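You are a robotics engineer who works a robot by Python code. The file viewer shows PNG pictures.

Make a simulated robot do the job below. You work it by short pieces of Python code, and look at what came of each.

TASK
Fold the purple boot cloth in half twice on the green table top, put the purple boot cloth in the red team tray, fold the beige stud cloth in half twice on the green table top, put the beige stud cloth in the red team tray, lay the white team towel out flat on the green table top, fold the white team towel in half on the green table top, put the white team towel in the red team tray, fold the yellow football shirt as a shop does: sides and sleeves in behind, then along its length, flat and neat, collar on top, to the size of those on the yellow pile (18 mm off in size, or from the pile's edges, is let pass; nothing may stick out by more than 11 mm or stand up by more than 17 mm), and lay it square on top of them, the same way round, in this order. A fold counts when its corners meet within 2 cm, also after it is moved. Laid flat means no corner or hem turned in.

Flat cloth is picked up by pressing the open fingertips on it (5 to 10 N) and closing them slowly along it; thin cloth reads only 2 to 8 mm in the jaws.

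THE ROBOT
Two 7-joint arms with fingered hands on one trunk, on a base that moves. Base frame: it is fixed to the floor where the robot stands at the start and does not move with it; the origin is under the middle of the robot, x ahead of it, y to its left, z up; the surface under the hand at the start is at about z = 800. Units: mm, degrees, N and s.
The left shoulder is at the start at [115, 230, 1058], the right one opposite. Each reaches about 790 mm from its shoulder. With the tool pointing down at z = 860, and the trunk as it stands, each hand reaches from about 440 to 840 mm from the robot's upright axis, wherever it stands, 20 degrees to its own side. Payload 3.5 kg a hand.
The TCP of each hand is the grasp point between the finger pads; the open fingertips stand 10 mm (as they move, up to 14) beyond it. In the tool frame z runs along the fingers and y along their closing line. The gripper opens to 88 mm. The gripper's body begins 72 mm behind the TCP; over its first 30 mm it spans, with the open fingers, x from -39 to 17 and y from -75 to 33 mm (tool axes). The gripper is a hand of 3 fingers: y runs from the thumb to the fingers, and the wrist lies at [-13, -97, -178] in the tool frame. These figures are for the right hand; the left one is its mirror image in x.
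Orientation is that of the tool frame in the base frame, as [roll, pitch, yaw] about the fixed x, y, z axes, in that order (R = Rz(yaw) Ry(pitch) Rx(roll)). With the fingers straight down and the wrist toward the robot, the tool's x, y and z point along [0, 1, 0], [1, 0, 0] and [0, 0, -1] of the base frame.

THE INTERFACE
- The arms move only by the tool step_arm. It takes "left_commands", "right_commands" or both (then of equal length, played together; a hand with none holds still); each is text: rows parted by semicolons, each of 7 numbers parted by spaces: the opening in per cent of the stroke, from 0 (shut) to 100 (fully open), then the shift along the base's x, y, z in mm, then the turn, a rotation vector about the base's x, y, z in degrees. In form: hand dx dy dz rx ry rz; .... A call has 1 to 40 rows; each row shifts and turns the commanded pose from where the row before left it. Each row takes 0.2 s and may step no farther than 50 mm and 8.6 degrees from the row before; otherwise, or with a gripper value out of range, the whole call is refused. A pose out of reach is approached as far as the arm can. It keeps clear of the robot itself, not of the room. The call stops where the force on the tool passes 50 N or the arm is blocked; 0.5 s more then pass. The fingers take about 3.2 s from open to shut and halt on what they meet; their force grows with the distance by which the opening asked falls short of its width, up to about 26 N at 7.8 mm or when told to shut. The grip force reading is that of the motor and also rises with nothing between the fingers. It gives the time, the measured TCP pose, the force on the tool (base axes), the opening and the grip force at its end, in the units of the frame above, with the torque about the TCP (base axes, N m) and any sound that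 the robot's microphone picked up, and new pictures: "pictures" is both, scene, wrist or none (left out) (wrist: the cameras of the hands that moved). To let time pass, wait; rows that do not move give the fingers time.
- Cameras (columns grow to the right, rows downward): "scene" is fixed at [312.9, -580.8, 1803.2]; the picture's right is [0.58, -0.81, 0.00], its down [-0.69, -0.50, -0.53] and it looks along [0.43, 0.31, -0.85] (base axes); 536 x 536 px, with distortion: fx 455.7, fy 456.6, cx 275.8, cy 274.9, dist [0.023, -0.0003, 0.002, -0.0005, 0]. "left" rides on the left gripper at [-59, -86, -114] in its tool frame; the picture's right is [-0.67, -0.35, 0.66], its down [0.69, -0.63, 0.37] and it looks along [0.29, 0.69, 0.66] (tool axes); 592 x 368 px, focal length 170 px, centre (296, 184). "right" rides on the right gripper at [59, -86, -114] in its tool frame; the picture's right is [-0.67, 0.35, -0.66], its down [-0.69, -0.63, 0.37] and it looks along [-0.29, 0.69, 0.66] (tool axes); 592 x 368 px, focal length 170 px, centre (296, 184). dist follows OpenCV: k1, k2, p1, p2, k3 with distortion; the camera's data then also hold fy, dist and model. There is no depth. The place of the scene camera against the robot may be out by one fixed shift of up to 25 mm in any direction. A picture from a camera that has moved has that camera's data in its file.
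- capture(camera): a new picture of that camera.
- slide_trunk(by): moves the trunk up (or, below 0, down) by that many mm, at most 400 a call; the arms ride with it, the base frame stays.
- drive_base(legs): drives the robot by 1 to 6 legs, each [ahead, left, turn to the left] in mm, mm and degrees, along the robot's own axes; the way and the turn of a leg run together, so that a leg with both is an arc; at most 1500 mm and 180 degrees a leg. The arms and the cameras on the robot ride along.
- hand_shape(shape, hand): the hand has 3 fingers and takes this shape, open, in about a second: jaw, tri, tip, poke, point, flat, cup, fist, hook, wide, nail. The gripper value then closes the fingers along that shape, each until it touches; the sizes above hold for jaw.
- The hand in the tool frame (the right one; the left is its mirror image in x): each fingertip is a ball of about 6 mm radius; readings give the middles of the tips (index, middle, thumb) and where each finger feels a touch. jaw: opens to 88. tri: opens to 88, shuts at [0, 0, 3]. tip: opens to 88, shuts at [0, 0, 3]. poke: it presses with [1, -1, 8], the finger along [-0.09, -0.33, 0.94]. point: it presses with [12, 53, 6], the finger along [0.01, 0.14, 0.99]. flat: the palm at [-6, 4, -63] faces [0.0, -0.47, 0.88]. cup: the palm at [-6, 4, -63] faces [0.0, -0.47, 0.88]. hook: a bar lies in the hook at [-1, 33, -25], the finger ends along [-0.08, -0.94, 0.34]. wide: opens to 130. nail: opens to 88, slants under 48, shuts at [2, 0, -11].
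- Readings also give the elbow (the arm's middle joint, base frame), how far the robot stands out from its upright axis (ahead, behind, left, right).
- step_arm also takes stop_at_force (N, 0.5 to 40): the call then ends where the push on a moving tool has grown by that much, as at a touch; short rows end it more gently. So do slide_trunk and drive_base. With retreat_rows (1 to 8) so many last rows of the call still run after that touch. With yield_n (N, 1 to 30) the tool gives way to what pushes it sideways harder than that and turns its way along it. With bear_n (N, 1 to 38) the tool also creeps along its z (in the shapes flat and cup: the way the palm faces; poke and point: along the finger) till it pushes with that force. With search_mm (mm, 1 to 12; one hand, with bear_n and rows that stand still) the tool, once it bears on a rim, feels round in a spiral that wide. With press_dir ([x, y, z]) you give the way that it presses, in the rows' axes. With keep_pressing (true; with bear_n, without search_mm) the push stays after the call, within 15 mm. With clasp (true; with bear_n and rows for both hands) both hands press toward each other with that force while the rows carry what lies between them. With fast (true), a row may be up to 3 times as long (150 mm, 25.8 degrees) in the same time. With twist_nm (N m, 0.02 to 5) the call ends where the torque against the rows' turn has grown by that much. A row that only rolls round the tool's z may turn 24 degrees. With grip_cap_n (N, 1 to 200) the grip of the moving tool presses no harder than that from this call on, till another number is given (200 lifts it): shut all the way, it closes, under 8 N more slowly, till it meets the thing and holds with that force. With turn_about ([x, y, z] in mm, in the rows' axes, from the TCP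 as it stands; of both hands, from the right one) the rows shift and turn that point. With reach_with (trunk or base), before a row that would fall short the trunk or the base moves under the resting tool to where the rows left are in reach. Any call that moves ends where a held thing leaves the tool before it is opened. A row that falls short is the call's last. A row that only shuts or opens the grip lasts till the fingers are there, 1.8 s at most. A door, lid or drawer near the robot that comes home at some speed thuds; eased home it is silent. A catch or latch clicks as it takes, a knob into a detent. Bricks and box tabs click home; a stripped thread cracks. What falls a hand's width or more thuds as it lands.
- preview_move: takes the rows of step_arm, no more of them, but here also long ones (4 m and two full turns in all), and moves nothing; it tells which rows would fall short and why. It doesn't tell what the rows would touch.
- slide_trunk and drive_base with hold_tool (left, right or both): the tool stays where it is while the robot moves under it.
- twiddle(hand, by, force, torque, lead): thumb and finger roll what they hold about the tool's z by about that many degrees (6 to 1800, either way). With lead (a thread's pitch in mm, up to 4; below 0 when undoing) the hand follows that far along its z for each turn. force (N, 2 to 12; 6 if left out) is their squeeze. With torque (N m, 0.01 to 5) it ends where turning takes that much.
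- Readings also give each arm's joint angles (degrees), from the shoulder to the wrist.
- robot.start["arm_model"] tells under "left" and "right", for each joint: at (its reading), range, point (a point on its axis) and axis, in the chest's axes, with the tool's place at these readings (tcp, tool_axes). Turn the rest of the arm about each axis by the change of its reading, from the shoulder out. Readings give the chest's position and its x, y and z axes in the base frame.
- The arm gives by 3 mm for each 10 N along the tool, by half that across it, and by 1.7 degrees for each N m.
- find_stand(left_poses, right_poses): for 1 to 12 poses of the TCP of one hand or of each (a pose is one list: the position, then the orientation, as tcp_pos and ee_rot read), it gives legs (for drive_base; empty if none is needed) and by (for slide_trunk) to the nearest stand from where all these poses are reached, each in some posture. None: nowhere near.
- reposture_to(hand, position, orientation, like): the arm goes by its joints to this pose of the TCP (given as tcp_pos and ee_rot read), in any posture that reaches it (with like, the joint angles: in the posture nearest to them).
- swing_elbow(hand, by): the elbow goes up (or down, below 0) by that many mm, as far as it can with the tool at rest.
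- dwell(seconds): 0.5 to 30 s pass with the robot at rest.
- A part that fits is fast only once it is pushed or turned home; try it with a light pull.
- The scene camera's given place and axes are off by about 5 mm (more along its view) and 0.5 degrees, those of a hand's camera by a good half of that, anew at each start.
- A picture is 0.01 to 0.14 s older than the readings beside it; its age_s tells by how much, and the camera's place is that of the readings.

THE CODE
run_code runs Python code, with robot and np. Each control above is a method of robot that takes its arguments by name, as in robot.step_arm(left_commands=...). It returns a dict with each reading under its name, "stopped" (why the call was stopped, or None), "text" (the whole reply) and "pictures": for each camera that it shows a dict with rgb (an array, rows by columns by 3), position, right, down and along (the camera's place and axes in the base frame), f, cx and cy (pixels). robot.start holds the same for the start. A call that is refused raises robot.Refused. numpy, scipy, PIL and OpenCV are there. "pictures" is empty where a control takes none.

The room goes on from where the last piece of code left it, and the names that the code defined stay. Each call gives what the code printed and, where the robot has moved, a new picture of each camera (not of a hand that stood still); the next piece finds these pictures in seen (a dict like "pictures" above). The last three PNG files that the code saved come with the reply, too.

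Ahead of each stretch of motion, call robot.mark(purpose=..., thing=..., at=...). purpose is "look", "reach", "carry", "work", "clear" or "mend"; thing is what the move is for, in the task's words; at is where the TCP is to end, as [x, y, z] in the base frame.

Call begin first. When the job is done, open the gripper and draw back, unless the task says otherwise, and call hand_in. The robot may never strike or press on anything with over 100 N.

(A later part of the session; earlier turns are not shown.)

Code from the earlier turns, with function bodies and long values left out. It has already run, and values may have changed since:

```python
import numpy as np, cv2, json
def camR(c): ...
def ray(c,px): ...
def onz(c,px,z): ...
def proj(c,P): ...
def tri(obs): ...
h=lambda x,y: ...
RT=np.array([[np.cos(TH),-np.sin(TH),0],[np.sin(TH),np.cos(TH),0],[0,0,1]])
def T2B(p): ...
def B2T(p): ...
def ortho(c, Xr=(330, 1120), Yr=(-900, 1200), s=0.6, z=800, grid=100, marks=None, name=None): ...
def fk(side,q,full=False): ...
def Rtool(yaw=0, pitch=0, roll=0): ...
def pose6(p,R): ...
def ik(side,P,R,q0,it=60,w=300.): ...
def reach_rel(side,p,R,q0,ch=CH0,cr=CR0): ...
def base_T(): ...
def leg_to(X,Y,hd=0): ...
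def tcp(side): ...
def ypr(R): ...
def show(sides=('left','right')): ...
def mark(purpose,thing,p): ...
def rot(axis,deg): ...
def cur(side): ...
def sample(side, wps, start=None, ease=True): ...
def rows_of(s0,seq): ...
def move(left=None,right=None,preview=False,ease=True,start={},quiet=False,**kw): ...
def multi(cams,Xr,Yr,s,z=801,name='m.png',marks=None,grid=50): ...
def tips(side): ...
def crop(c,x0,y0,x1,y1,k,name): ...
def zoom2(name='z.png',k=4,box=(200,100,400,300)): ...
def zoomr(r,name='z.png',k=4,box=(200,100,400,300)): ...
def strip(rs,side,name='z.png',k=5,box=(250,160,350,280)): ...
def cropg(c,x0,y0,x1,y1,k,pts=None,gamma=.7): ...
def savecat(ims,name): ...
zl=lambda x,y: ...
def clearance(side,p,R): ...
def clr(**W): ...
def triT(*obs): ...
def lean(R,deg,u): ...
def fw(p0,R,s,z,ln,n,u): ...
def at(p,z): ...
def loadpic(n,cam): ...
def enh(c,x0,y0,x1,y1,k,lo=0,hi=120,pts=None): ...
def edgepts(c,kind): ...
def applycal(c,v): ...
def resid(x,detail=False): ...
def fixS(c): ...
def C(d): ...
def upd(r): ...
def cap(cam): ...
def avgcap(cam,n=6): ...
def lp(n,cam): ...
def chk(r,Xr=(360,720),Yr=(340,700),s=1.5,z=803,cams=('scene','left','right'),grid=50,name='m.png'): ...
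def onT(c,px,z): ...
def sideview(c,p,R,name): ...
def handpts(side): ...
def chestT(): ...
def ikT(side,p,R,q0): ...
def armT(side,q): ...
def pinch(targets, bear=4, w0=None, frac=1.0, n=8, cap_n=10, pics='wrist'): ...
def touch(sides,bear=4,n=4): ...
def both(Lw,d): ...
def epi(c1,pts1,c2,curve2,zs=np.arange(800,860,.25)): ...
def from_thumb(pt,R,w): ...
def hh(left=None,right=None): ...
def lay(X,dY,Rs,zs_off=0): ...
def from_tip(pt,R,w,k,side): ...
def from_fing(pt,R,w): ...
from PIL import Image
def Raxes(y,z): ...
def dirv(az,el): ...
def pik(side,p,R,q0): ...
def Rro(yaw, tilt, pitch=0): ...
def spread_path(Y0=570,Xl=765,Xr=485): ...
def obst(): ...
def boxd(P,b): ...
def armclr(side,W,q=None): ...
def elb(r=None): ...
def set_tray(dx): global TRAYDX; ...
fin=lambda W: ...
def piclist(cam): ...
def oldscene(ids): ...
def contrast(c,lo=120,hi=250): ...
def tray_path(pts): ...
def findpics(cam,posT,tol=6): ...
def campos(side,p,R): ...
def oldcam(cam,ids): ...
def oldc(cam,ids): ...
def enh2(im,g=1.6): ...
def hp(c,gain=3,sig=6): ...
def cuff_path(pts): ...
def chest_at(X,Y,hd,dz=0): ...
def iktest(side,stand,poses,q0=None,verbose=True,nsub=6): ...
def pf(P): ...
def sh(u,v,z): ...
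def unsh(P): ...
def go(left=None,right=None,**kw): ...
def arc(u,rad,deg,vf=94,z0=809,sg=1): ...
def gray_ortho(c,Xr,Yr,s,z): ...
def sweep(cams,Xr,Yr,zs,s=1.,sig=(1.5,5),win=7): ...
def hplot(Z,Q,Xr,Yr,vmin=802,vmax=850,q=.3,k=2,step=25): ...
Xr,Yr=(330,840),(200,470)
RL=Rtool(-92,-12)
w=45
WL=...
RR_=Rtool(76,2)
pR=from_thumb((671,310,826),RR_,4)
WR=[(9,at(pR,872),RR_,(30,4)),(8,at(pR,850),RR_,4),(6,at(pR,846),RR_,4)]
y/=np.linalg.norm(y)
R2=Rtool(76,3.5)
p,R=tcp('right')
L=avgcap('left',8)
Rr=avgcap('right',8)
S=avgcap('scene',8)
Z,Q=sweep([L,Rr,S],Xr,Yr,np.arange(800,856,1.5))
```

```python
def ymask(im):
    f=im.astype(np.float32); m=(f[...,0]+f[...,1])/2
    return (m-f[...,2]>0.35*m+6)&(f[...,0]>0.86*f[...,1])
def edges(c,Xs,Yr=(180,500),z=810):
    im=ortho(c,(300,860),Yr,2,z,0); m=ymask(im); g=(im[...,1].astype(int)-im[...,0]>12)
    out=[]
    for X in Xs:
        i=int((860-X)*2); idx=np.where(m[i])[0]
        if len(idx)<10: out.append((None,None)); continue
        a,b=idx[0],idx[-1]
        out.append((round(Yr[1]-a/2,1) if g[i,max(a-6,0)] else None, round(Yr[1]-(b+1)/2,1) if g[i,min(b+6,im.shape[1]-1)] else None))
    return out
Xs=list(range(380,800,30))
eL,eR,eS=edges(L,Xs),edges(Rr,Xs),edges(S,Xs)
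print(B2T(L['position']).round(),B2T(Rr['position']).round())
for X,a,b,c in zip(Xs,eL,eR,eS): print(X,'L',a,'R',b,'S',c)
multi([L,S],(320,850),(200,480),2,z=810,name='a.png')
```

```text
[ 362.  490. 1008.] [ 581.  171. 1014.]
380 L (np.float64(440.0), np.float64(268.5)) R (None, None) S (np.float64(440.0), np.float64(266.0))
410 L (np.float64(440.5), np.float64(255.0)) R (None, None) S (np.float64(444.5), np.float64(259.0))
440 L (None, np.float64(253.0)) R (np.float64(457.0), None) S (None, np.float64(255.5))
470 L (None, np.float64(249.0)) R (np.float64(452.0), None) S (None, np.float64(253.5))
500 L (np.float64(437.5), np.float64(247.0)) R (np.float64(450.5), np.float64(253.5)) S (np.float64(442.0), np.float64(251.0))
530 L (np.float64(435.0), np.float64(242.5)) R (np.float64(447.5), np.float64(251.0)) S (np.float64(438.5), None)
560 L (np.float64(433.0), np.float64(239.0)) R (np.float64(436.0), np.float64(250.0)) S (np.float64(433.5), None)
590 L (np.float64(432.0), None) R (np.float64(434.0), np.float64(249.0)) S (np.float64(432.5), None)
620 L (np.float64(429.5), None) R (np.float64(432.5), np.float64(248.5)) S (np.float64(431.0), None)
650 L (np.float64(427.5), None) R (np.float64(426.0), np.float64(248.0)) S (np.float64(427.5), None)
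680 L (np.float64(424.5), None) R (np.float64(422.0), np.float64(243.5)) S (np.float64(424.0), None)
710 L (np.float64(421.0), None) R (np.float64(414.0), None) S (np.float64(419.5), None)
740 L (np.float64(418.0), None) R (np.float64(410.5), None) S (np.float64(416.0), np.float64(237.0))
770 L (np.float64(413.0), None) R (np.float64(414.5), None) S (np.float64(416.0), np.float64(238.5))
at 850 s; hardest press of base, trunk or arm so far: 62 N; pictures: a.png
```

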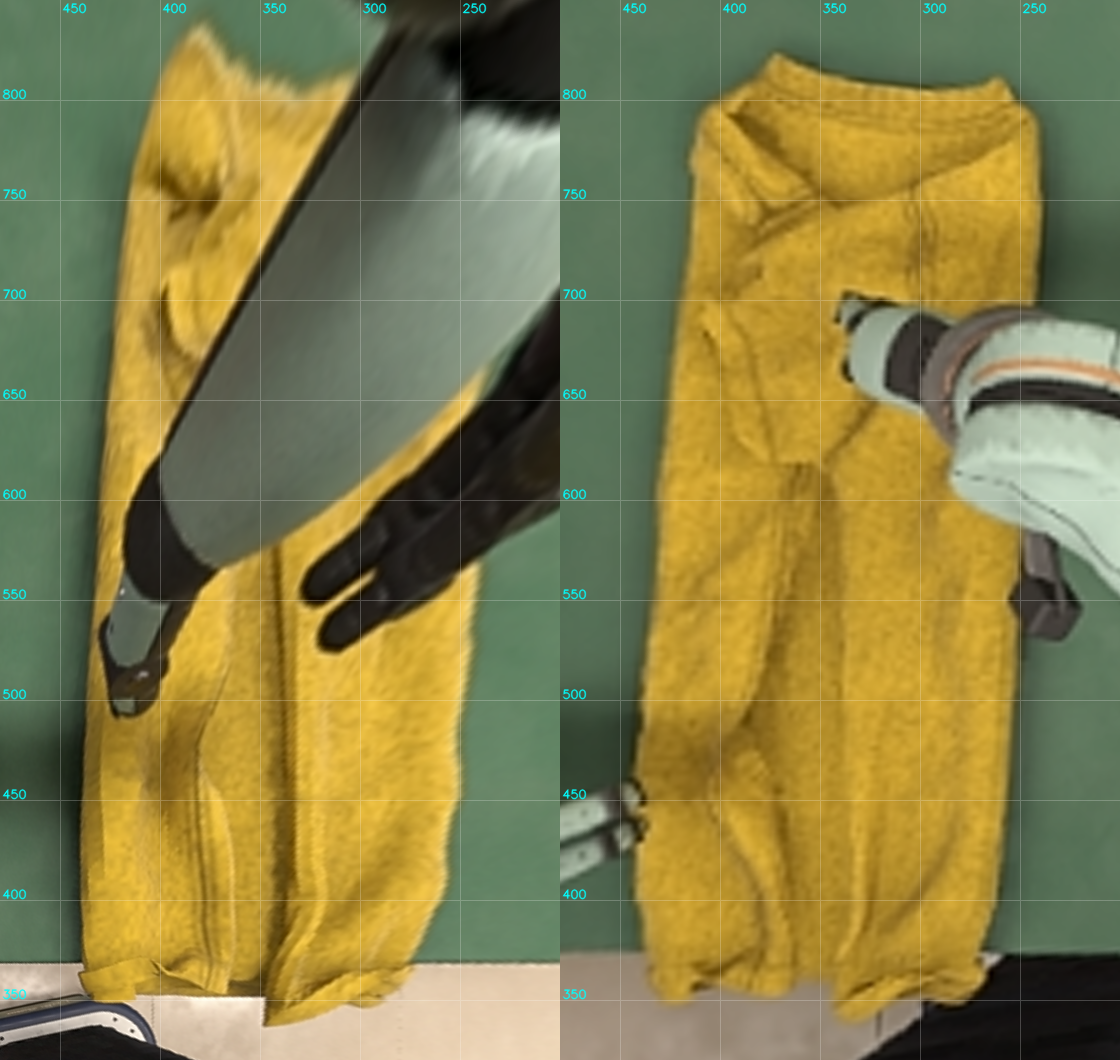

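```python
mark('work','yellow football shirt',(722,252,820))
r=robot.drive_base(legs=[leg_to(85,335,0)],hold_tool='both'); upd(r); show(); elb(r)
RL=Rtool(-38,10); RR_=Rtool(55,4)
pL=np.array([772,362,813.]); pR=np.array([718,272,819.])
WL=[(9,[740,385,880],Rtool(-42,10),(43,4)),(4,at(pL,830),RL,4),(3,pL,RL,4)]
WR=[(9,[712,262,868],RR_,(50,20)),(4,at(pR,838),RR_,20),(3,pR,RR_,20)]
hh(WL,WR)
r=go(left=WL,right=WR)
print(tips('left').round(1),tips('right').round(1))
```

```text
t 852.0 stopped None base [8.600e+01 3.279e+02 1.000e-01] chest z 1131.4
  left [448.9 419.8 904.8] ypr [-69.9   5.3  -0. ] w 42.9 gf 0.1 F [-0.2  0.9  2.9] q [46, 60, -41, 137, 88, -72, 27]
  right [663.9 235.  905.4] ypr [70.   3.3 -0.2] w 49.9 gf 0.0 F [ 0.6 -0.5  0.4] q [71, 48, -53, 84, 112, -68, -10]
   elbows [[326.0, 796.0, 1016.0], [417.0, -56.0, 1065.0]]
hand-hand (51.7, 15)
left forearm clr (99, 'tray', 5) elbow [432. 593. 995.] ikerr 0.6
right forearm clr (140, 'table', 15) elbow [ 433.   11. 1024.] ikerr 0.3
left clearance (32.5, 'table5')
right clearance (35.3, 'table5')
left 16 rows, max step [45.7  3.1]
right 16 rows, max step [9.9 1.7]
t 855.7 stopped None base [8.600e+01 3.279e+02 1.000e-01] chest z 1131.3
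  left [772.7 361.3 814.3] ypr [-38.   10.   -0.2] w 5.1 gf 0.1 F [-1.8  0.6  5.5] q [67, 21, -44, 53, 68, -49, 9]
  right [718.7 272.  818.8] ypr [54.9  4.2  0.2] w 19.1 gf 0.1 F [-0.4  0.2  1.9] q [69, 34, -57, 66, 94, -54, -5]
  >> ["left joints allow a turn about the tool's z of: [30.0, -90.0]", "right joints allow a turn about the tool's z of: [130.0, -40.0]", 'hardest press of base, trunk or arm so far: 62 N', 'stops so far: 1']
   elbows [[432.0, 596.0, 996.0], [432.0, 8.0, 1024.0]]
[[775.3 352.8 812.2]
 [784.4 363.5 812. ]
 [766.5 366.1 810.9]] [[723.8 288.  817.1]
 [735.6 280.  817.2]
 [709.6 259.3 815. ]]
at 856 s; hardest press of base, trunk or arm so far: 62 N; pictures: scene, right, left
```

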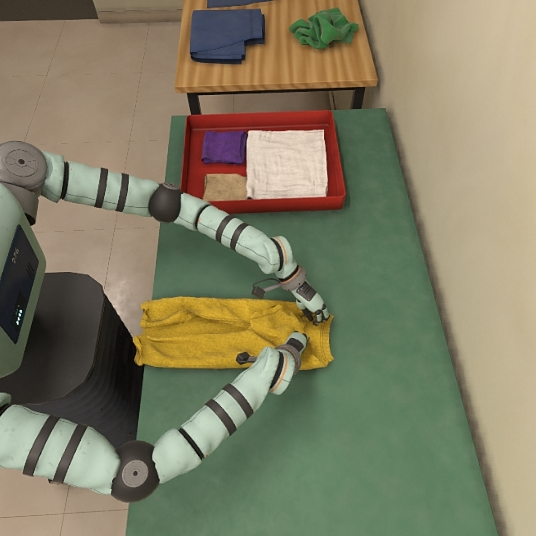

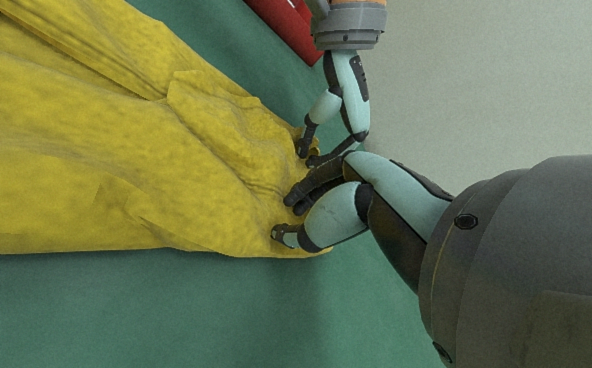

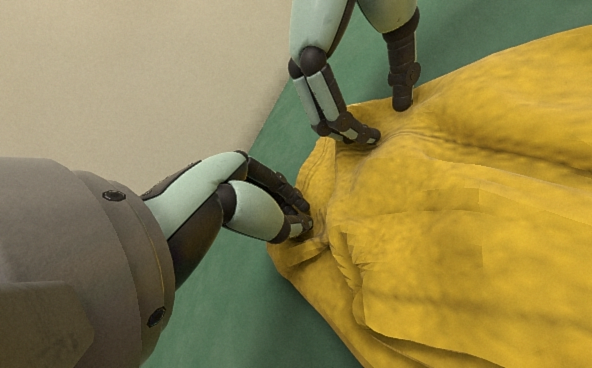

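```python
R2=Rtool(55,0)
r=move(right=[(2,[718,272,817],R2,20),(6,[717,254,816.5],R2,20)])
print(tips('right').round(1))
r=move(right=[(4,[712,250,865],R2,20)],quiet=True)
L=avgcap('left',4); Rr=avgcap('right',4); S=avgcap('scene',6)
Xs=list(range(560,800,20))
for X,b,c in zip(Xs,edges(Rr,Xs),edges(S,Xs)): print(X,'R',b,'S',c)
multi([Rr,S],(540,850),(190,470),3,z=810,name='a.png')
```

```text
right 8 rows, max step [4.3 2.1]
t 857.8 stopped None base [8.600e+01 3.279e+02 1.000e-01] chest z 1131.3
  right [716.9 253.8 816.4] ypr [55.  -0.1 -0.3] w 19.1 gf 0.0 F [-0.2  0.8  1.6] q [70, 35, -58, 65, 96, -58, -4]
  >> ["right joints allow a turn about the tool's z of: [130.0, -30.0]", 'hardest press of base, trunk or arm so far: 62 N', 'stops so far: 1']
[[721.8 269.6 813.4]
 [733.7 261.7 813.6]
 [707.7 240.9 813.8]]
  >> ["right joints allow a turn about the tool's z of: [140.0, -40.0]", 'hardest press of base, trunk or arm so far: 62 N', 'stops so far: 1']
560 R (np.float64(436.0), None) S (np.float64(433.5), None)
580 R (np.float64(435.5), np.float64(249.0)) S (np.float64(432.5), None)
600 R (np.float64(436.5), np.float64(248.5)) S (np.float64(432.0), None)
620 R (np.float64(433.0), np.float64(248.5)) S (np.float64(431.0), None)
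640 R (np.float64(427.5), np.float64(248.5)) S (None, None)
660 R (np.float64(425.0), np.float64(243.5)) S (np.float64(426.0), None)
680 R (np.float64(423.0), np.float64(240.0)) S (np.float64(424.0), None)
700 R (np.float64(419.0), np.float64(238.0)) S (np.float64(421.5), None)
720 R (np.float64(414.0), np.float64(233.0)) S (None, None)
740 R (np.float64(411.5), None) S (None, None)
760 R (np.float64(410.0), None) S (None, None)
780 R (None, None) S (None, np.float64(236.0))
at 860 s; hardest press of base, trunk or arm so far: 62 N; pictures: scene, right, left, a.png
```

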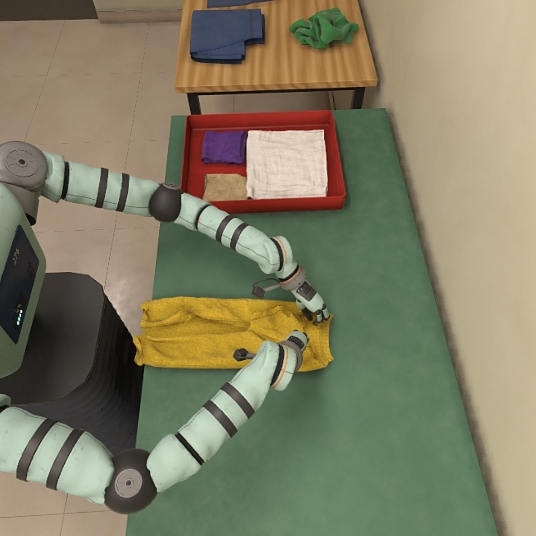

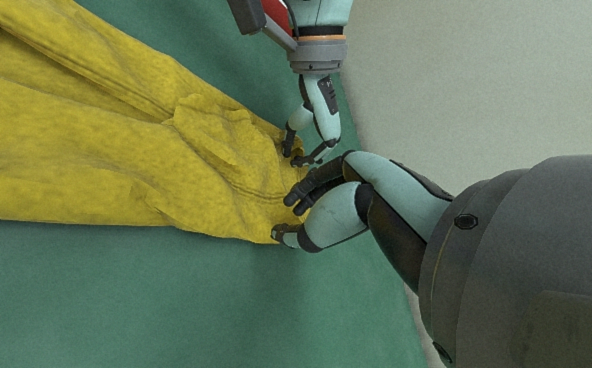

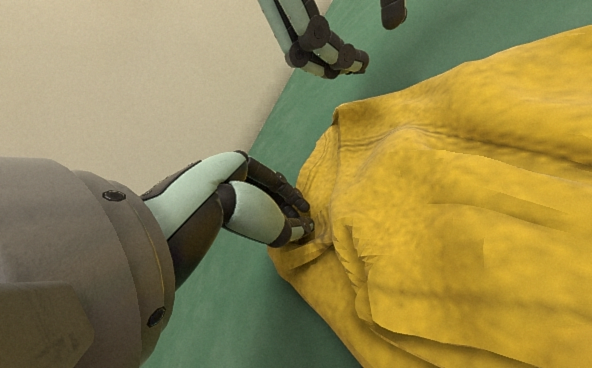

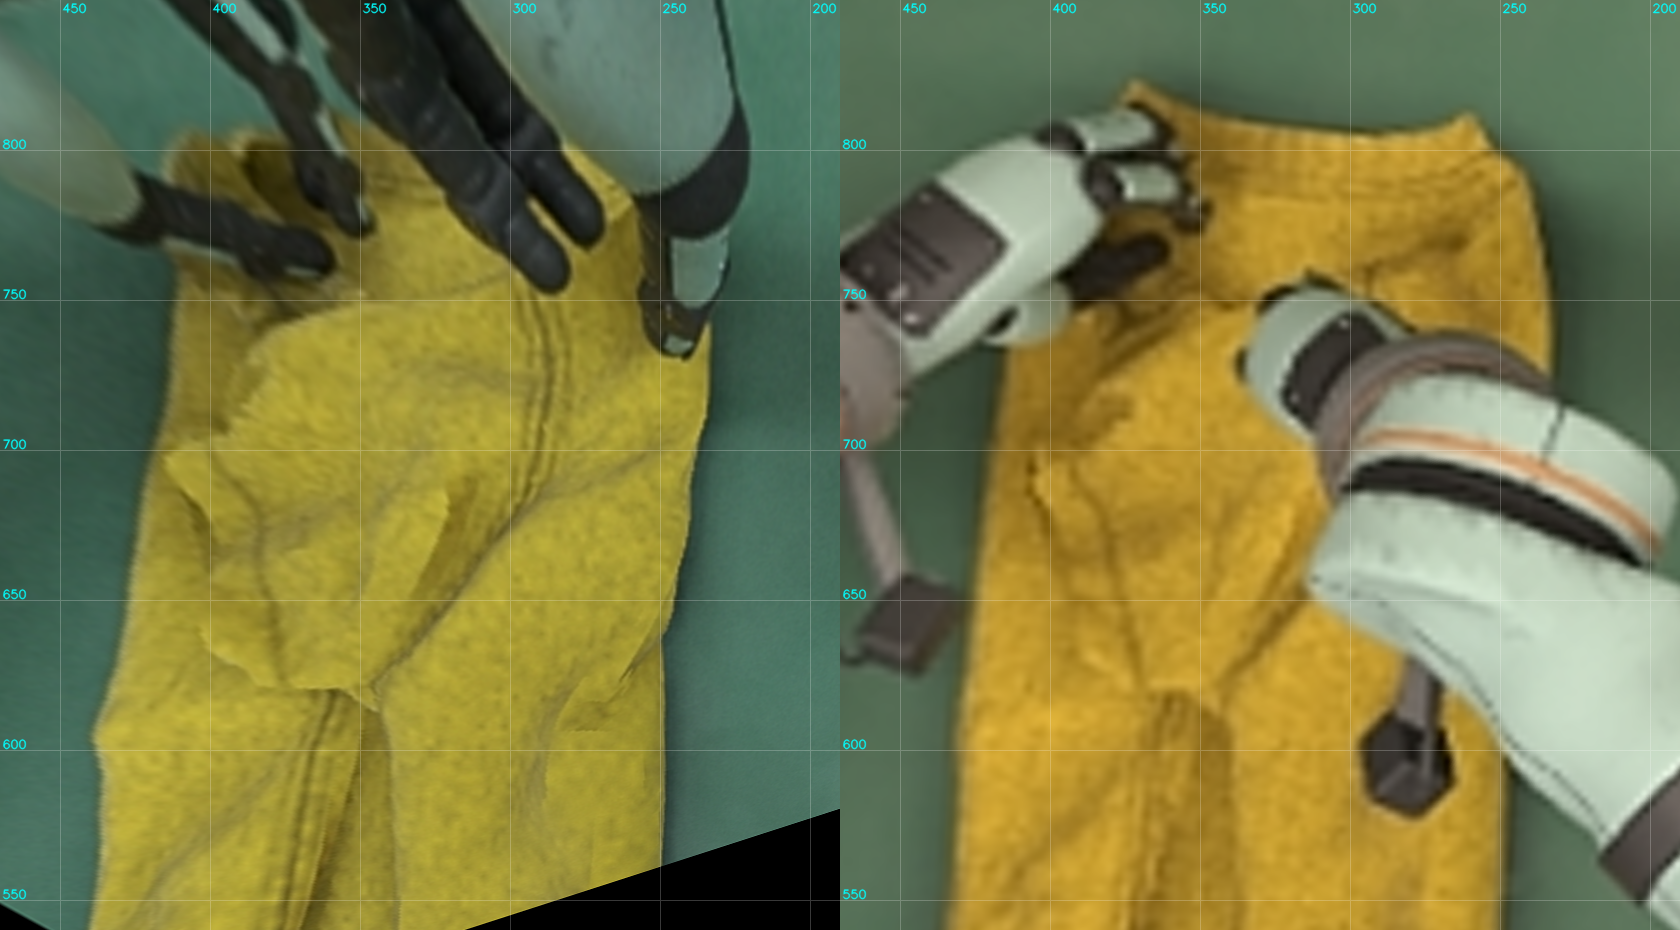

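```python
mark('work','yellow football shirt',(470,412,816))
RL,RR_=Rtool(-72,0),Rtool(72,0)
def st(X,Y,d,z,R,n0): return [(n0,[X,Y,850],R,14),(3,[X,Y,z],R,14),(4,[X,Y+d,z-.5],R,14),(3,[X-8,Y+d+2,850],R,14)]
WL=[(3,[765,366,850],Rtool(-42,8),14)]+st(600,391,13,815.5,RL,7)+st(468,398,15,816.5,RL,5)
WR=[(3,[690,250,868],Rtool(60,0),14)]+st(600,288,-15,815,RR_,7)+st(468,295,-13,815,RR_,5)
hh(WL,WR)
r=go(left=WL,right=WR)
L=avgcap('left',6); Rr=avgcap('right',6); S=avgcap('scene',6)
Xs=list(range(380,800,30))
for X,a,b,c in zip(Xs,edges(L,Xs),edges(Rr,Xs),edges(S,Xs)): print(X,'L',np.array(a),'R',np.array(b),'S',np.array(c))
Z,Q=sweep([L,Rr,S],Xr,Yr,np.arange(800,850,1.5))
savecat([hplot(Z,Q,Xr,Yr),ortho(L,Xr,Yr,2,815,50),ortho(S,Xr,Yr,2,812,50)],'a.png')
```

```text
hand-hand (15.6, 9)
left forearm clr (78, 'tray', 13) elbow [333. 773. 983.] ikerr 0.8
right forearm clr (143, 'table', 31) elbow [ 376.  -92. 1028.] ikerr 0.7
left clearance (29.0, 'table5')
right clearance (28.5, 'table5')
left 35 rows, max step [35.7  4.4]
right 35 rows, max step [36.1  1.7]
t 867.8 stopped None base [8.600e+01 3.279e+02 1.000e-01] chest z 1130.8
  left [459.2 416.8 847.4] ypr [-72.   -0.1   0.3] w 14.8 gf 0.2 F [-1.2 -0.8 -1.2] q [45, 54, -47, 130, 83, -75, 22]
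  right [460.  284.2 849.8] ypr [72.   0.5  0.1] w 14.4 gf 0.1 F [ 0.2 -0.7  1.5] q [60, 54, -63, 128, 77, -64, 31]
  >> ["left joints allow a turn about the tool's z of: [260.0, -80.0]", "right joints allow a turn about the tool's z of: [80.0, -270.0]", 'hardest press of base, trunk or arm so far: 62 N', 'stops so far: 1']
   elbows [[331.0, 776.0, 988.0], [376.0, -94.0, 1031.0]]
380 L [452.  273.5] R [452.  266.5] S [np.float64(451.0) None]
410 L [453.5 257.5] R [459. 260.] S [np.float64(455.0) None]
440 L [None np.float64(250.5)] R [None np.float64(254.5)] S [None None]
470 L [None None] R [None np.float64(249.0)] S [None None]
500 L [np.float64(451.0) None] R [None np.float64(246.0)] S [None None]
530 L [np.float64(447.0) None] R [None np.float64(243.0)] S [453.  241.5]
560 L [441.5 233. ] R [None np.float64(240.5)] S [444. 239.]
590 L [np.float64(437.5) None] R [306.  240.5] S [439.5 239. ]
620 L [np.float64(436.5) None] R [None np.float64(245.5)] S [np.float64(439.5) None]
650 L [np.float64(431.5) None] R [None np.float64(241.0)] S [434. 238.]
680 L [np.float64(428.0) None] R [None np.float64(239.5)] S [427.5 236.5]
710 L [np.float64(424.5) None] R [None np.float64(235.0)] S [422.  232.5]
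740 L [np.float64(421.0) None] R [None np.float64(236.0)] S [419. 233.]
770 L [np.float64(415.0) None] R [None np.float64(240.5)] S [417.5 238. ]
at 868 s; hardest press of base, trunk or arm so far: 62 N; pictures: scene, right, left, a.png
```

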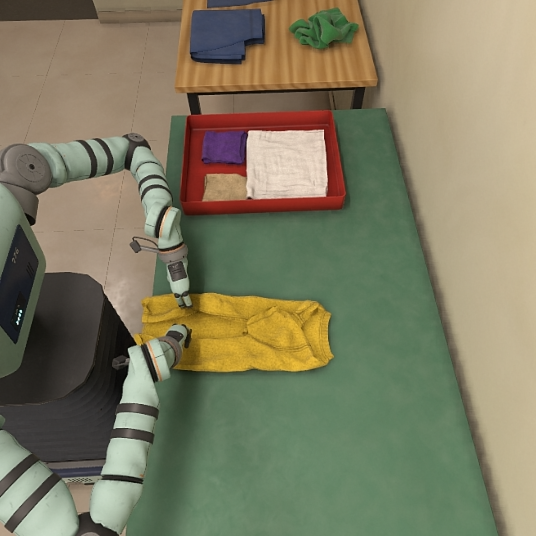

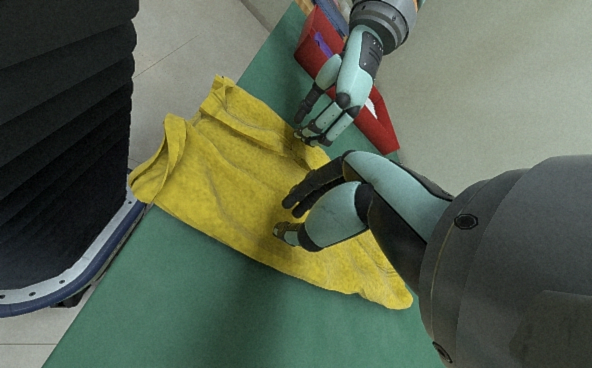

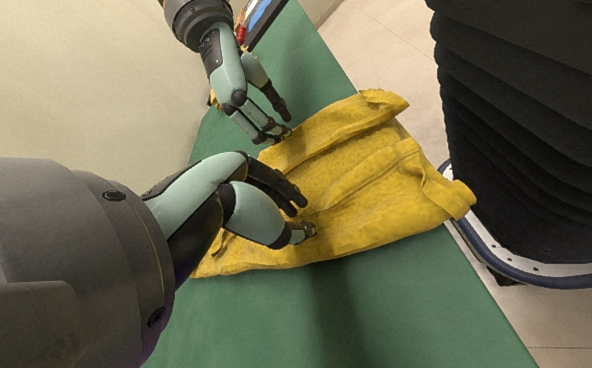

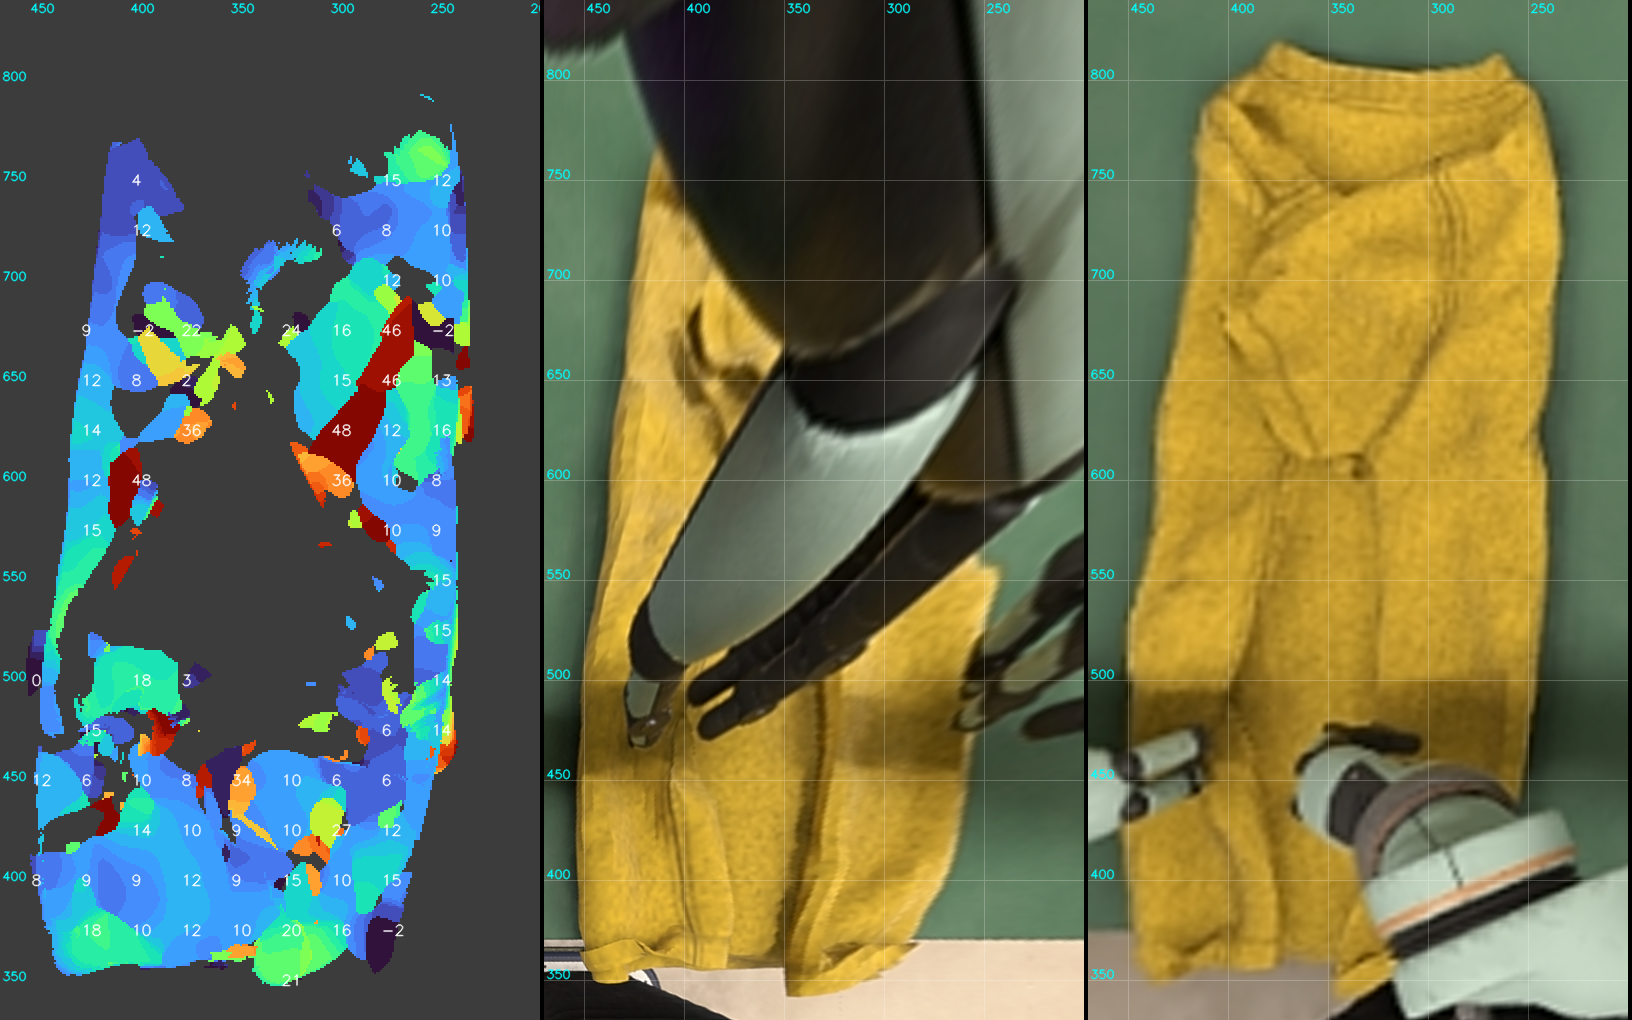

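```python
mark('work','yellow football shirt',(520,290,816))
WL=[(3,[488,420,846],RL,14),(3,[490,420,816.5],RL,14),(4,[490,408,816],RL,14),(3,[485,408,850],RL,14)]
WR=[(3,[520,274,846],RR_,14),(3,[524,274,816],RR_,14),(4,[524,290,815.5],RR_,14),(3,[515,288,850],RR_,14)]
hh(WL,WR)
r=go(left=WL,right=WR)
mark('reach','yellow football shirt',(385,300,830))
r=robot.drive_base(legs=[leg_to(-95,356,-4)]); upd(r); show(); elb(r)
L=avgcap('left',6); Rr=avgcap('right',6); S=avgcap('scene',8)
for X,a,b,c in zip(Xs,edges(L,Xs),edges(Rr,Xs),edges(S,Xs)): print(X,'L',np.array(a),'R',np.array(b),'S',np.array(c))
multi([S],(300,860),(150,520),1.9,z=810,name='a.png')
Image.fromarray(np.concatenate([cv2.resize(L['rgb'],None,fx=1.8,fy=1.8),cv2.resize(Rr['rgb'],None,fx=1.8,fy=1.8)],0)).save('b2.png')
```

```text
hand-hand (40.0, 12)
left forearm clr (86, 'tray', 9) elbow [348. 762. 986.] ikerr 0.6
right forearm clr (144, 'table', 9) elbow [ 393.  -76. 1039.] ikerr 0.7
left clearance (30.0, 'table5')
right clearance (29.5, 'table5')
left 13 rows, max step [16.5  0.1]
right 13 rows, max step [28.8  0.2]
t 870.9 stopped None base [8.600e+01 3.279e+02 1.000e-01] chest z 1131.2
  left [485.6 408.  850. ] ypr [-72.1  -0.2   0.1] w 15.2 gf 0.1 F [-0.7 -0.3  2.3] q [48, 51, -47, 124, 86, -76, 20]
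  right [515.4 288.2 850.3] ypr [72.   0.1  0.1] w 14.4 gf 0.1 F [0.3 0.4 1.5] q [64, 51, -63, 116, 85, -62, 20]
  >> ["left joints allow a turn about the tool's z of: [260.0, -80.0]", "right joints allow a turn about the tool's z of: [90.0, -250.0]", 'hardest press of base, trunk or arm so far: 62 N', 'stops so far: 1']
   elbows [[347.0, 762.0, 988.0], [394.0, -77.0, 1040.0]]
t 872.9 stopped None base [-93.1 362.5  -4.2] chest z 1131.3
  left [310.6 406.7 850.9] ypr [-76.2  -0.1   0.2] w 15.2 gf 0.0 F [-0.7 -0.4  1.1] q [48, 51, -47, 124, 86, -76, 20]
  right [331.4 285.1 851. ] ypr [67.8  0.1 -0.1] w 14.4 gf 0.1 F [ 0.4 -0.   1.5] q [64, 52, -63, 116, 85, -62, 20]
   elbows [[200.0, 770.0, 988.0], [185.0, -71.0, 1040.0]]
380 L [np.float64(450.0) None] R [None np.float64(266.5)] S [449.5 266. ]
410 L [np.float64(450.5) None] R [452. 262.] S [451. 260.]
440 L [np.float64(449.0) None] R [452. 258.] S [451.5 256.5]
470 L [np.float64(446.5) None] R [299.5 255. ] S [447.  253.5]
500 L [np.float64(443.5) None] R [313. 253.] S [443.  251.5]
530 L [np.float64(441.0) None] R [328. 251.] S [446.5 251. ]
560 L [np.float64(436.0) None] R [None np.float64(246.0)] S [442. 244.]
590 L [np.float64(435.5) None] R [None np.float64(243.5)] S [437. 242.]
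620 L [np.float64(434.0) None] R [None np.float64(245.0)] S [438.5 241.5]
650 L [np.float64(430.5) None] R [None np.float64(242.0)] S [433.  238.5]
680 L [np.float64(425.5) None] R [None np.float64(239.5)] S [427. 237.]
710 L [None None] R [None np.float64(236.5)] S [422.5 232.5]
740 L [None None] R [None None] S [419. 233.]
770 L [None None] R [None None] S [417.5 238. ]
at 873 s; hardest press of base, trunk or arm so far: 62 N; pictures: scene, right, left, a.png, b2.png
```

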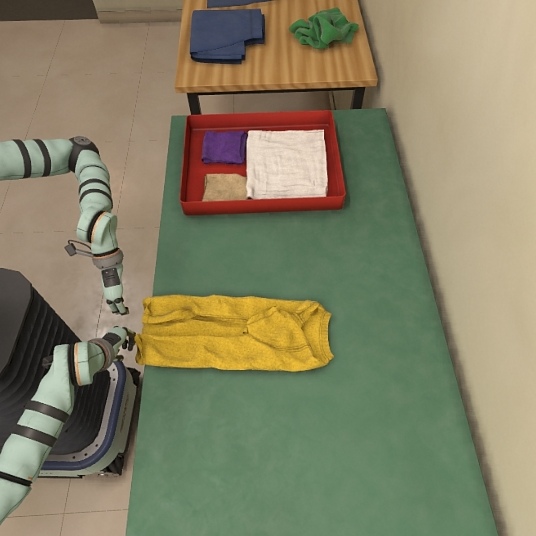

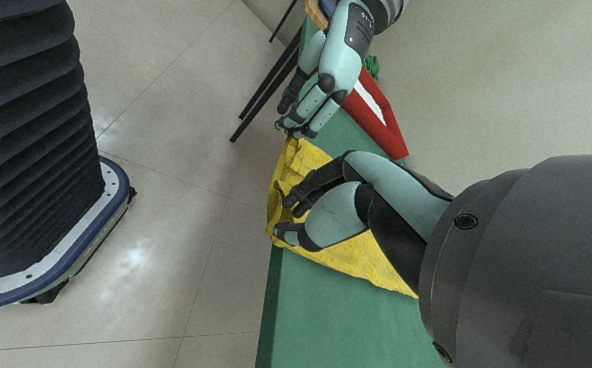

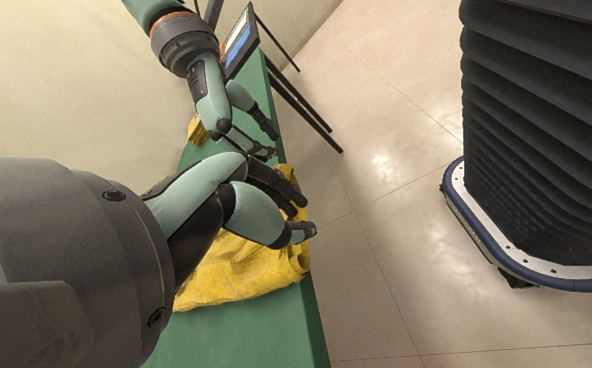

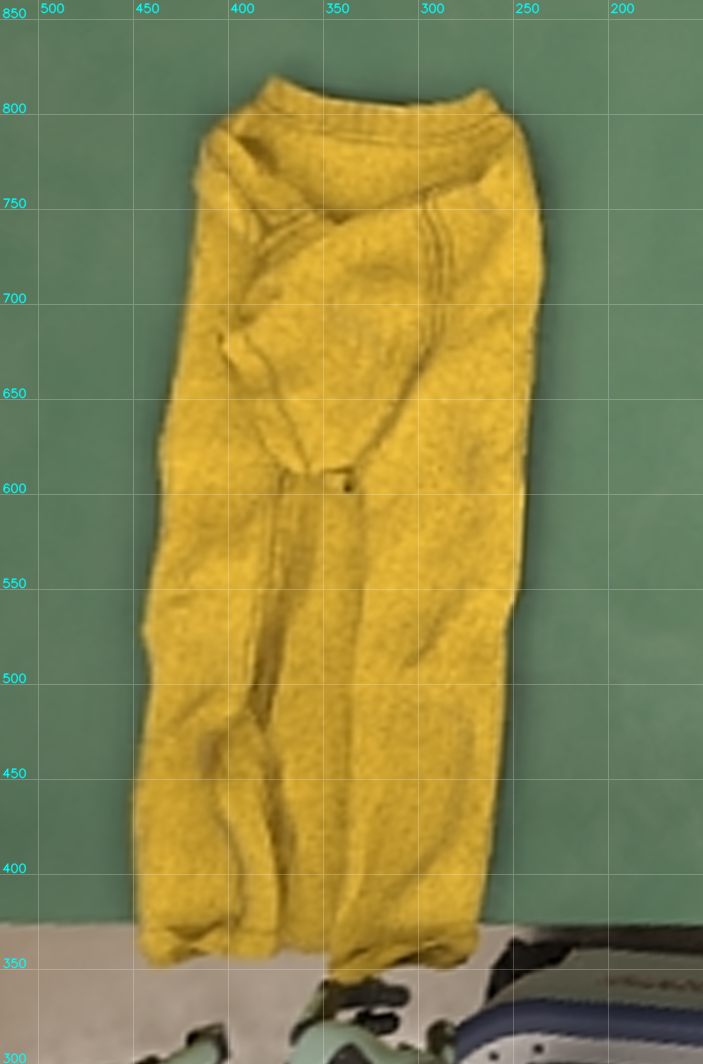

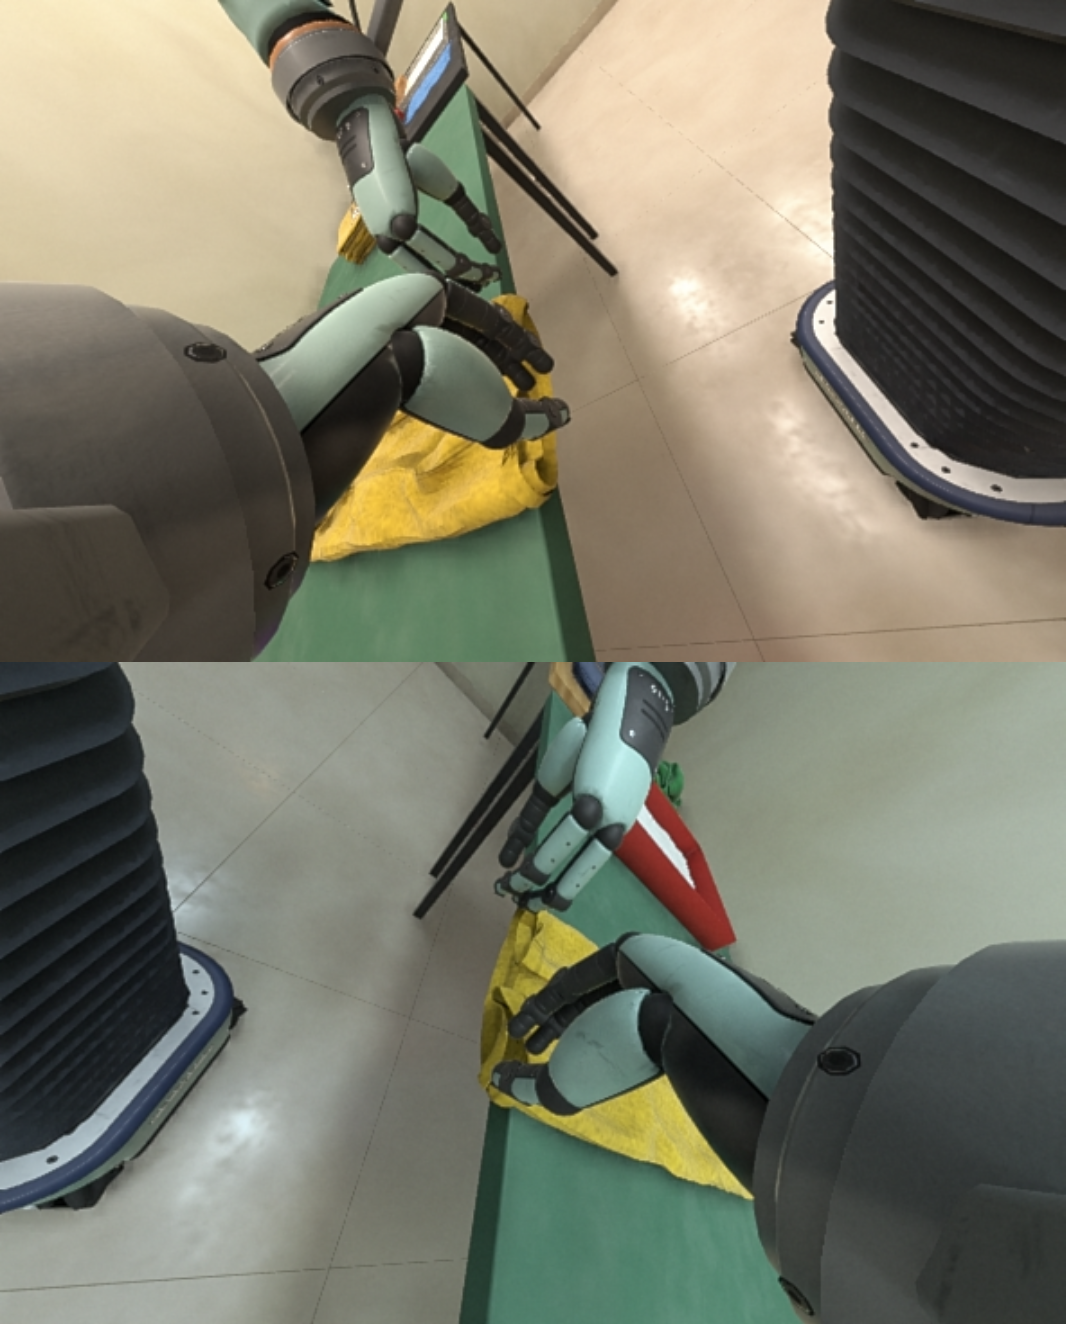

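```python
eu=np.array([np.cos(np.radians(-5)),np.sin(np.radians(-5))]); ev=np.array([-eu[1],eu[0]]); SO=np.array([815,320.5])
print(sh(-440,62,0),sh(-440,-62,0))
for st_ in [(-93,362,-4),(-170,368,-4)]:
    print(st_)
    iktest('left',st_,[((340,425,815),Rtool(-20,52)),((372,421,815),Rtool(-20,45)),((385,420,830),Rtool(-20,25))])
    iktest('right',st_,[((330,300,815),Rtool(10,52)),((365,297,815),Rtool(10,45)),((375,296,830),Rtool(10,25))])
tl=[(T2B(np.array([[x,y,z]]))) for x,y,z in [(370,450,801.5)]]
savecat([cropg(L,240,150,340,300,6,gamma=1),cropg(Rr,240,120,340,270,6,gamma=.8)],'a.png')
```

```text
[382.07798889 420.61259809   0.        ] [371.27067679 297.08445553   0.        ]
(-93, 362, -4)
  left [340 425 815] [-20.  52.  -0.] err 0.4 q [-12, 6, -23, 120, -23, -12, 27] elb [-105.  623.  837.] wr [157. 505. 848.] (171, 'table')
  left [372 421 815] [-20.  45.  -0.] err 0.3 q [-3, 9, -24, 120, -13, -28, 30] elb [-54. 638. 828.] wr [194. 499. 872.] (142, 'table')
  left [385 420 830] [-20.  25.   0.] err 0.0 q [10, 9, -22, 124, 15, -71, 33] elb [ 18. 627. 826.] wr [236. 488. 950.] (152, 'table')
  right [330 300 815] [10. 52. -0.] err 0.1 q [0, 14, -43, 116, -59, -38, 81] elb [-81.  65. 830.] wr [136. 253. 848.] (191, 'table')
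  right [365 297 815] [10. 45.  0.] err 0.4 q [8, 14, -41, 115, -36, -46, 68] elb [-36.  62. 829.] wr [176. 251. 872.] (159, 'table')
  right [375 296 830] [10. 25. -0.] err 0.0 q [17, 10, -35, 120, 5, -77, 52] elb [ 18.  84. 833.] wr [217. 255. 950.] (165, 'table')
(-170, 368, -4)
  left [340 425 815] [-20.  52.  -0.] err 0.4 q [2, 5, -19, 109, -14, -14, 23] elb [-105.  622.  824.] wr [156. 505. 848.] (171, 'table')
  left [372 421 815] [-20.  45.  -0.] err 0.2 q [10, 8, -19, 107, -5, -28, 26] elb [-58. 629. 826.] wr [194. 499. 872.] (142, 'table')
  left [385 420 830] [-20.  25.   0.] err 0.0 q [22, 8, -17, 110, 19, -67, 31] elb [  8. 622. 839.] wr [236. 488. 950.] (152, 'table')
  right [330 300 815] [10. 52. -0.] err 0.2 q [9, 7, -33, 105, -51, -29, 70] elb [-107.  100.  825.] wr [136. 253. 848.] (191, 'table')
  right [365 297 815] [10. 45.  0.] err 0.3 q [18, 11, -33, 103, -29, -40, 62] elb [-56.  85. 834.] wr [176. 251. 872.] (159, 'table')
  right [375 296 830] [10. 25. -0.] err 0.0 q [29, 10, -30, 106, 10, -71, 51] elb [  3.  90. 852.] wr [217. 255. 950.] (165, 'table')
at 873 s; hardest press of base, trunk or arm so far: 62 N; pictures: a.png
```

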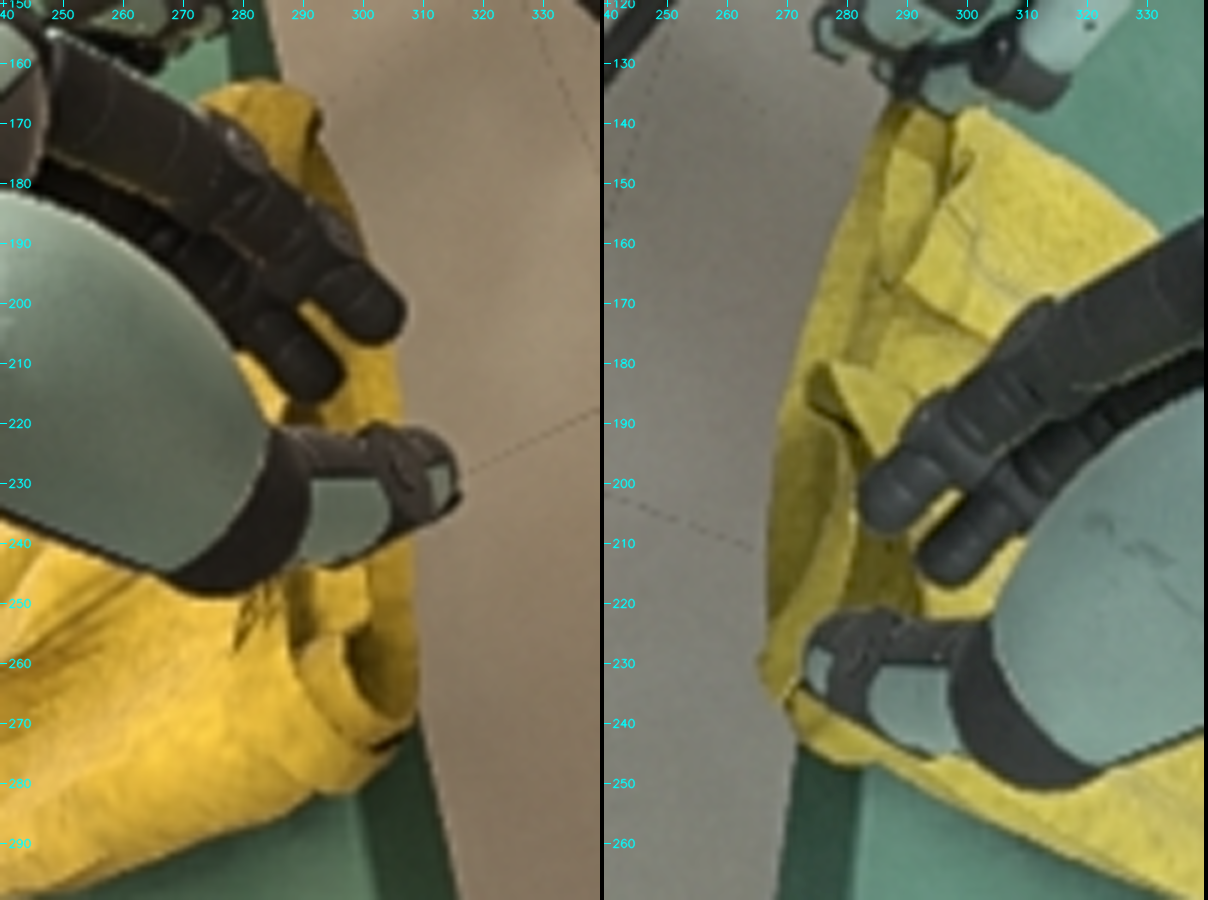

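```python
def ray(c,px):
    c=fixS(c); a=np.array(onT(c,px,700.))[0]; o=B2T(c['position']); return o,(a-o)/np.linalg.norm(a-o)
def onX(c,px,X): o,d=ray(c,px); return (o+d*(X-o[0])/d[0]).round(1)
for n,c,pts in [('R',Rr,[(266,230),(267,205),(272,180),(280,155),(288,137),(271,255),(282,255)]),('L',L,[(309,265),(308,240),(306,205),(299,180),(292,168),(311,285),(301,285)])]:
    for p in pts: print(n,p,onX(c,p,352),onX(c,p,360),onX(c,p,370))
savecat([cropg(S,125,290,165,375,12,gamma=1)],'a.png')
print(triT((Rr,(274.5,181)),(S,(133.5,336))))
```

```text
Traceback (most recent call last):
  File "code341", line 3, in ray
    c=fixS(c); a=np.array(onT(c,px,700.))[0]; o=B2T(c['position']); return o,(a-o)/np.linalg.norm(a-o)
                          ~~~^^^^^^^^^^^
  File "code52", line 19, in onT
    def onT(c,px,z): return B2T(onz(fixS(c),px,z)).round(1)
                                ~~~^^^^^^^^^^^^^^
  File "code2", line 15, in onz
    r=ray(c,px); p=np.array(c['position'],float)
  File "code341", line 3, in ray
    c=fixS(c); a=np.array(onT(c,px,700.))[0]; o=B2T(c['position']); return o,(a-o)/np.linalg.norm(a-o)
RecursionError: maximum recursion depth exceeded
at 873 s; hardest press of base, trunk or arm so far: 62 N; pictures: none, as the robot has not moved
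```

```python
import linecache,re
src=''.join(linecache.getlines('code2'))
m=re.search(r'^def ray\(.*?(?=^def |\Z)',src,re.S|re.M); print(m.group(0)); exec(m.group(0))
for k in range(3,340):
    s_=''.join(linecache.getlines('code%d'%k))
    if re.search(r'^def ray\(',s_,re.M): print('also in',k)
print(onT(S,(250,340),810))
```

```text
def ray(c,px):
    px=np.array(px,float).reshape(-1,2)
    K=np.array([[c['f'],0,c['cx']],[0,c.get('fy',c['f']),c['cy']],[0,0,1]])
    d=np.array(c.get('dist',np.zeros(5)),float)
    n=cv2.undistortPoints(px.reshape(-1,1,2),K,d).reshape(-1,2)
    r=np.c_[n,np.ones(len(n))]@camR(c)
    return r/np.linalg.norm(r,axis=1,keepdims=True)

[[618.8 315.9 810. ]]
at 873 s; hardest press of base, trunk or arm so far: 62 N; pictures: none, as the robot has not moved
```

```python
def onXp(c,px,X):
    c=fixS(c); o=B2T(c['position']); d=RT.T@ray(c,px)[0]; return (o+d*(X-o[0])/d[0]).round(1)
for n,c,pts in [('R',Rr,[(266,230),(267,205),(272,180),(280,155),(288,137),(271,255),(282,255)]),('L',L,[(309,265),(308,240),(306,205),(299,180),(292,168),(311,285),(301,285)])]:
    for p in pts: print(n,p,onXp(c,p,352),onXp(c,p,360),onXp(c,p,370))
print(triT((Rr,(274.5,181)),(S,(133.5,336))))
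```

```text
R (266, 230) [352.  290.1 783.1] [360.  294.7 769.2] [370.  300.6 751.9]
R (267, 205) [352.  326.1 774.9] [360.  333.6 760.4] [370.  342.9 742.2]
R (272, 180) [352.  366.2 776.8] [360.  376.8 762.4] [370.  389.9 744.5]
R (280, 155) [352.  408.1 788.5] [360.  421.8 775. ] [370.  438.9 758.1]
R (288, 137) [352.  436.1 804.4] [360.  452.  792.1] [370.  471.8 776.8]
R (271, 255) [352.  259.9 801.8] [360.  262.3 789.4] [370.  265.2 773.8]
R (282, 255) [352.  258.3 821.3] [360.  260.5 810.4] [370.  263.3 796.6]
L (309, 265) [352.  435.3 795.5] [360.  432.6 784.3] [370.  429.1 770.3]
L (308, 240) [352.  405.5 786.2] [360.  400.7 774.4] [370.  394.8 759.6]
L (306, 205) [352.  348.7 769.9] [360.  340.1 757. ] [370.  329.4 740.8]
L (299, 180) [352.  299.7 771.5] [360.  287.9 758.7] [370.  273.  742.7]
L (292, 168) [352.  278.8 783.8] [360.  265.6 771.8] [370.  249.  756.8]
L (311, 285) [352.  454.8 799.6] [360.  453.3 788.6] [370.  451.5 775. ]
L (301, 285) [352.  454.3 815.6] [360.  452.8 805.7] [370.  450.9 793.4]
([339.1, 343.5, 806.8], [[-0.1, 0.8], [-0.1, -0.4]])
at 873 s; hardest press of base, trunk or arm so far: 62 N; pictures: none, as the robot has not moved
```

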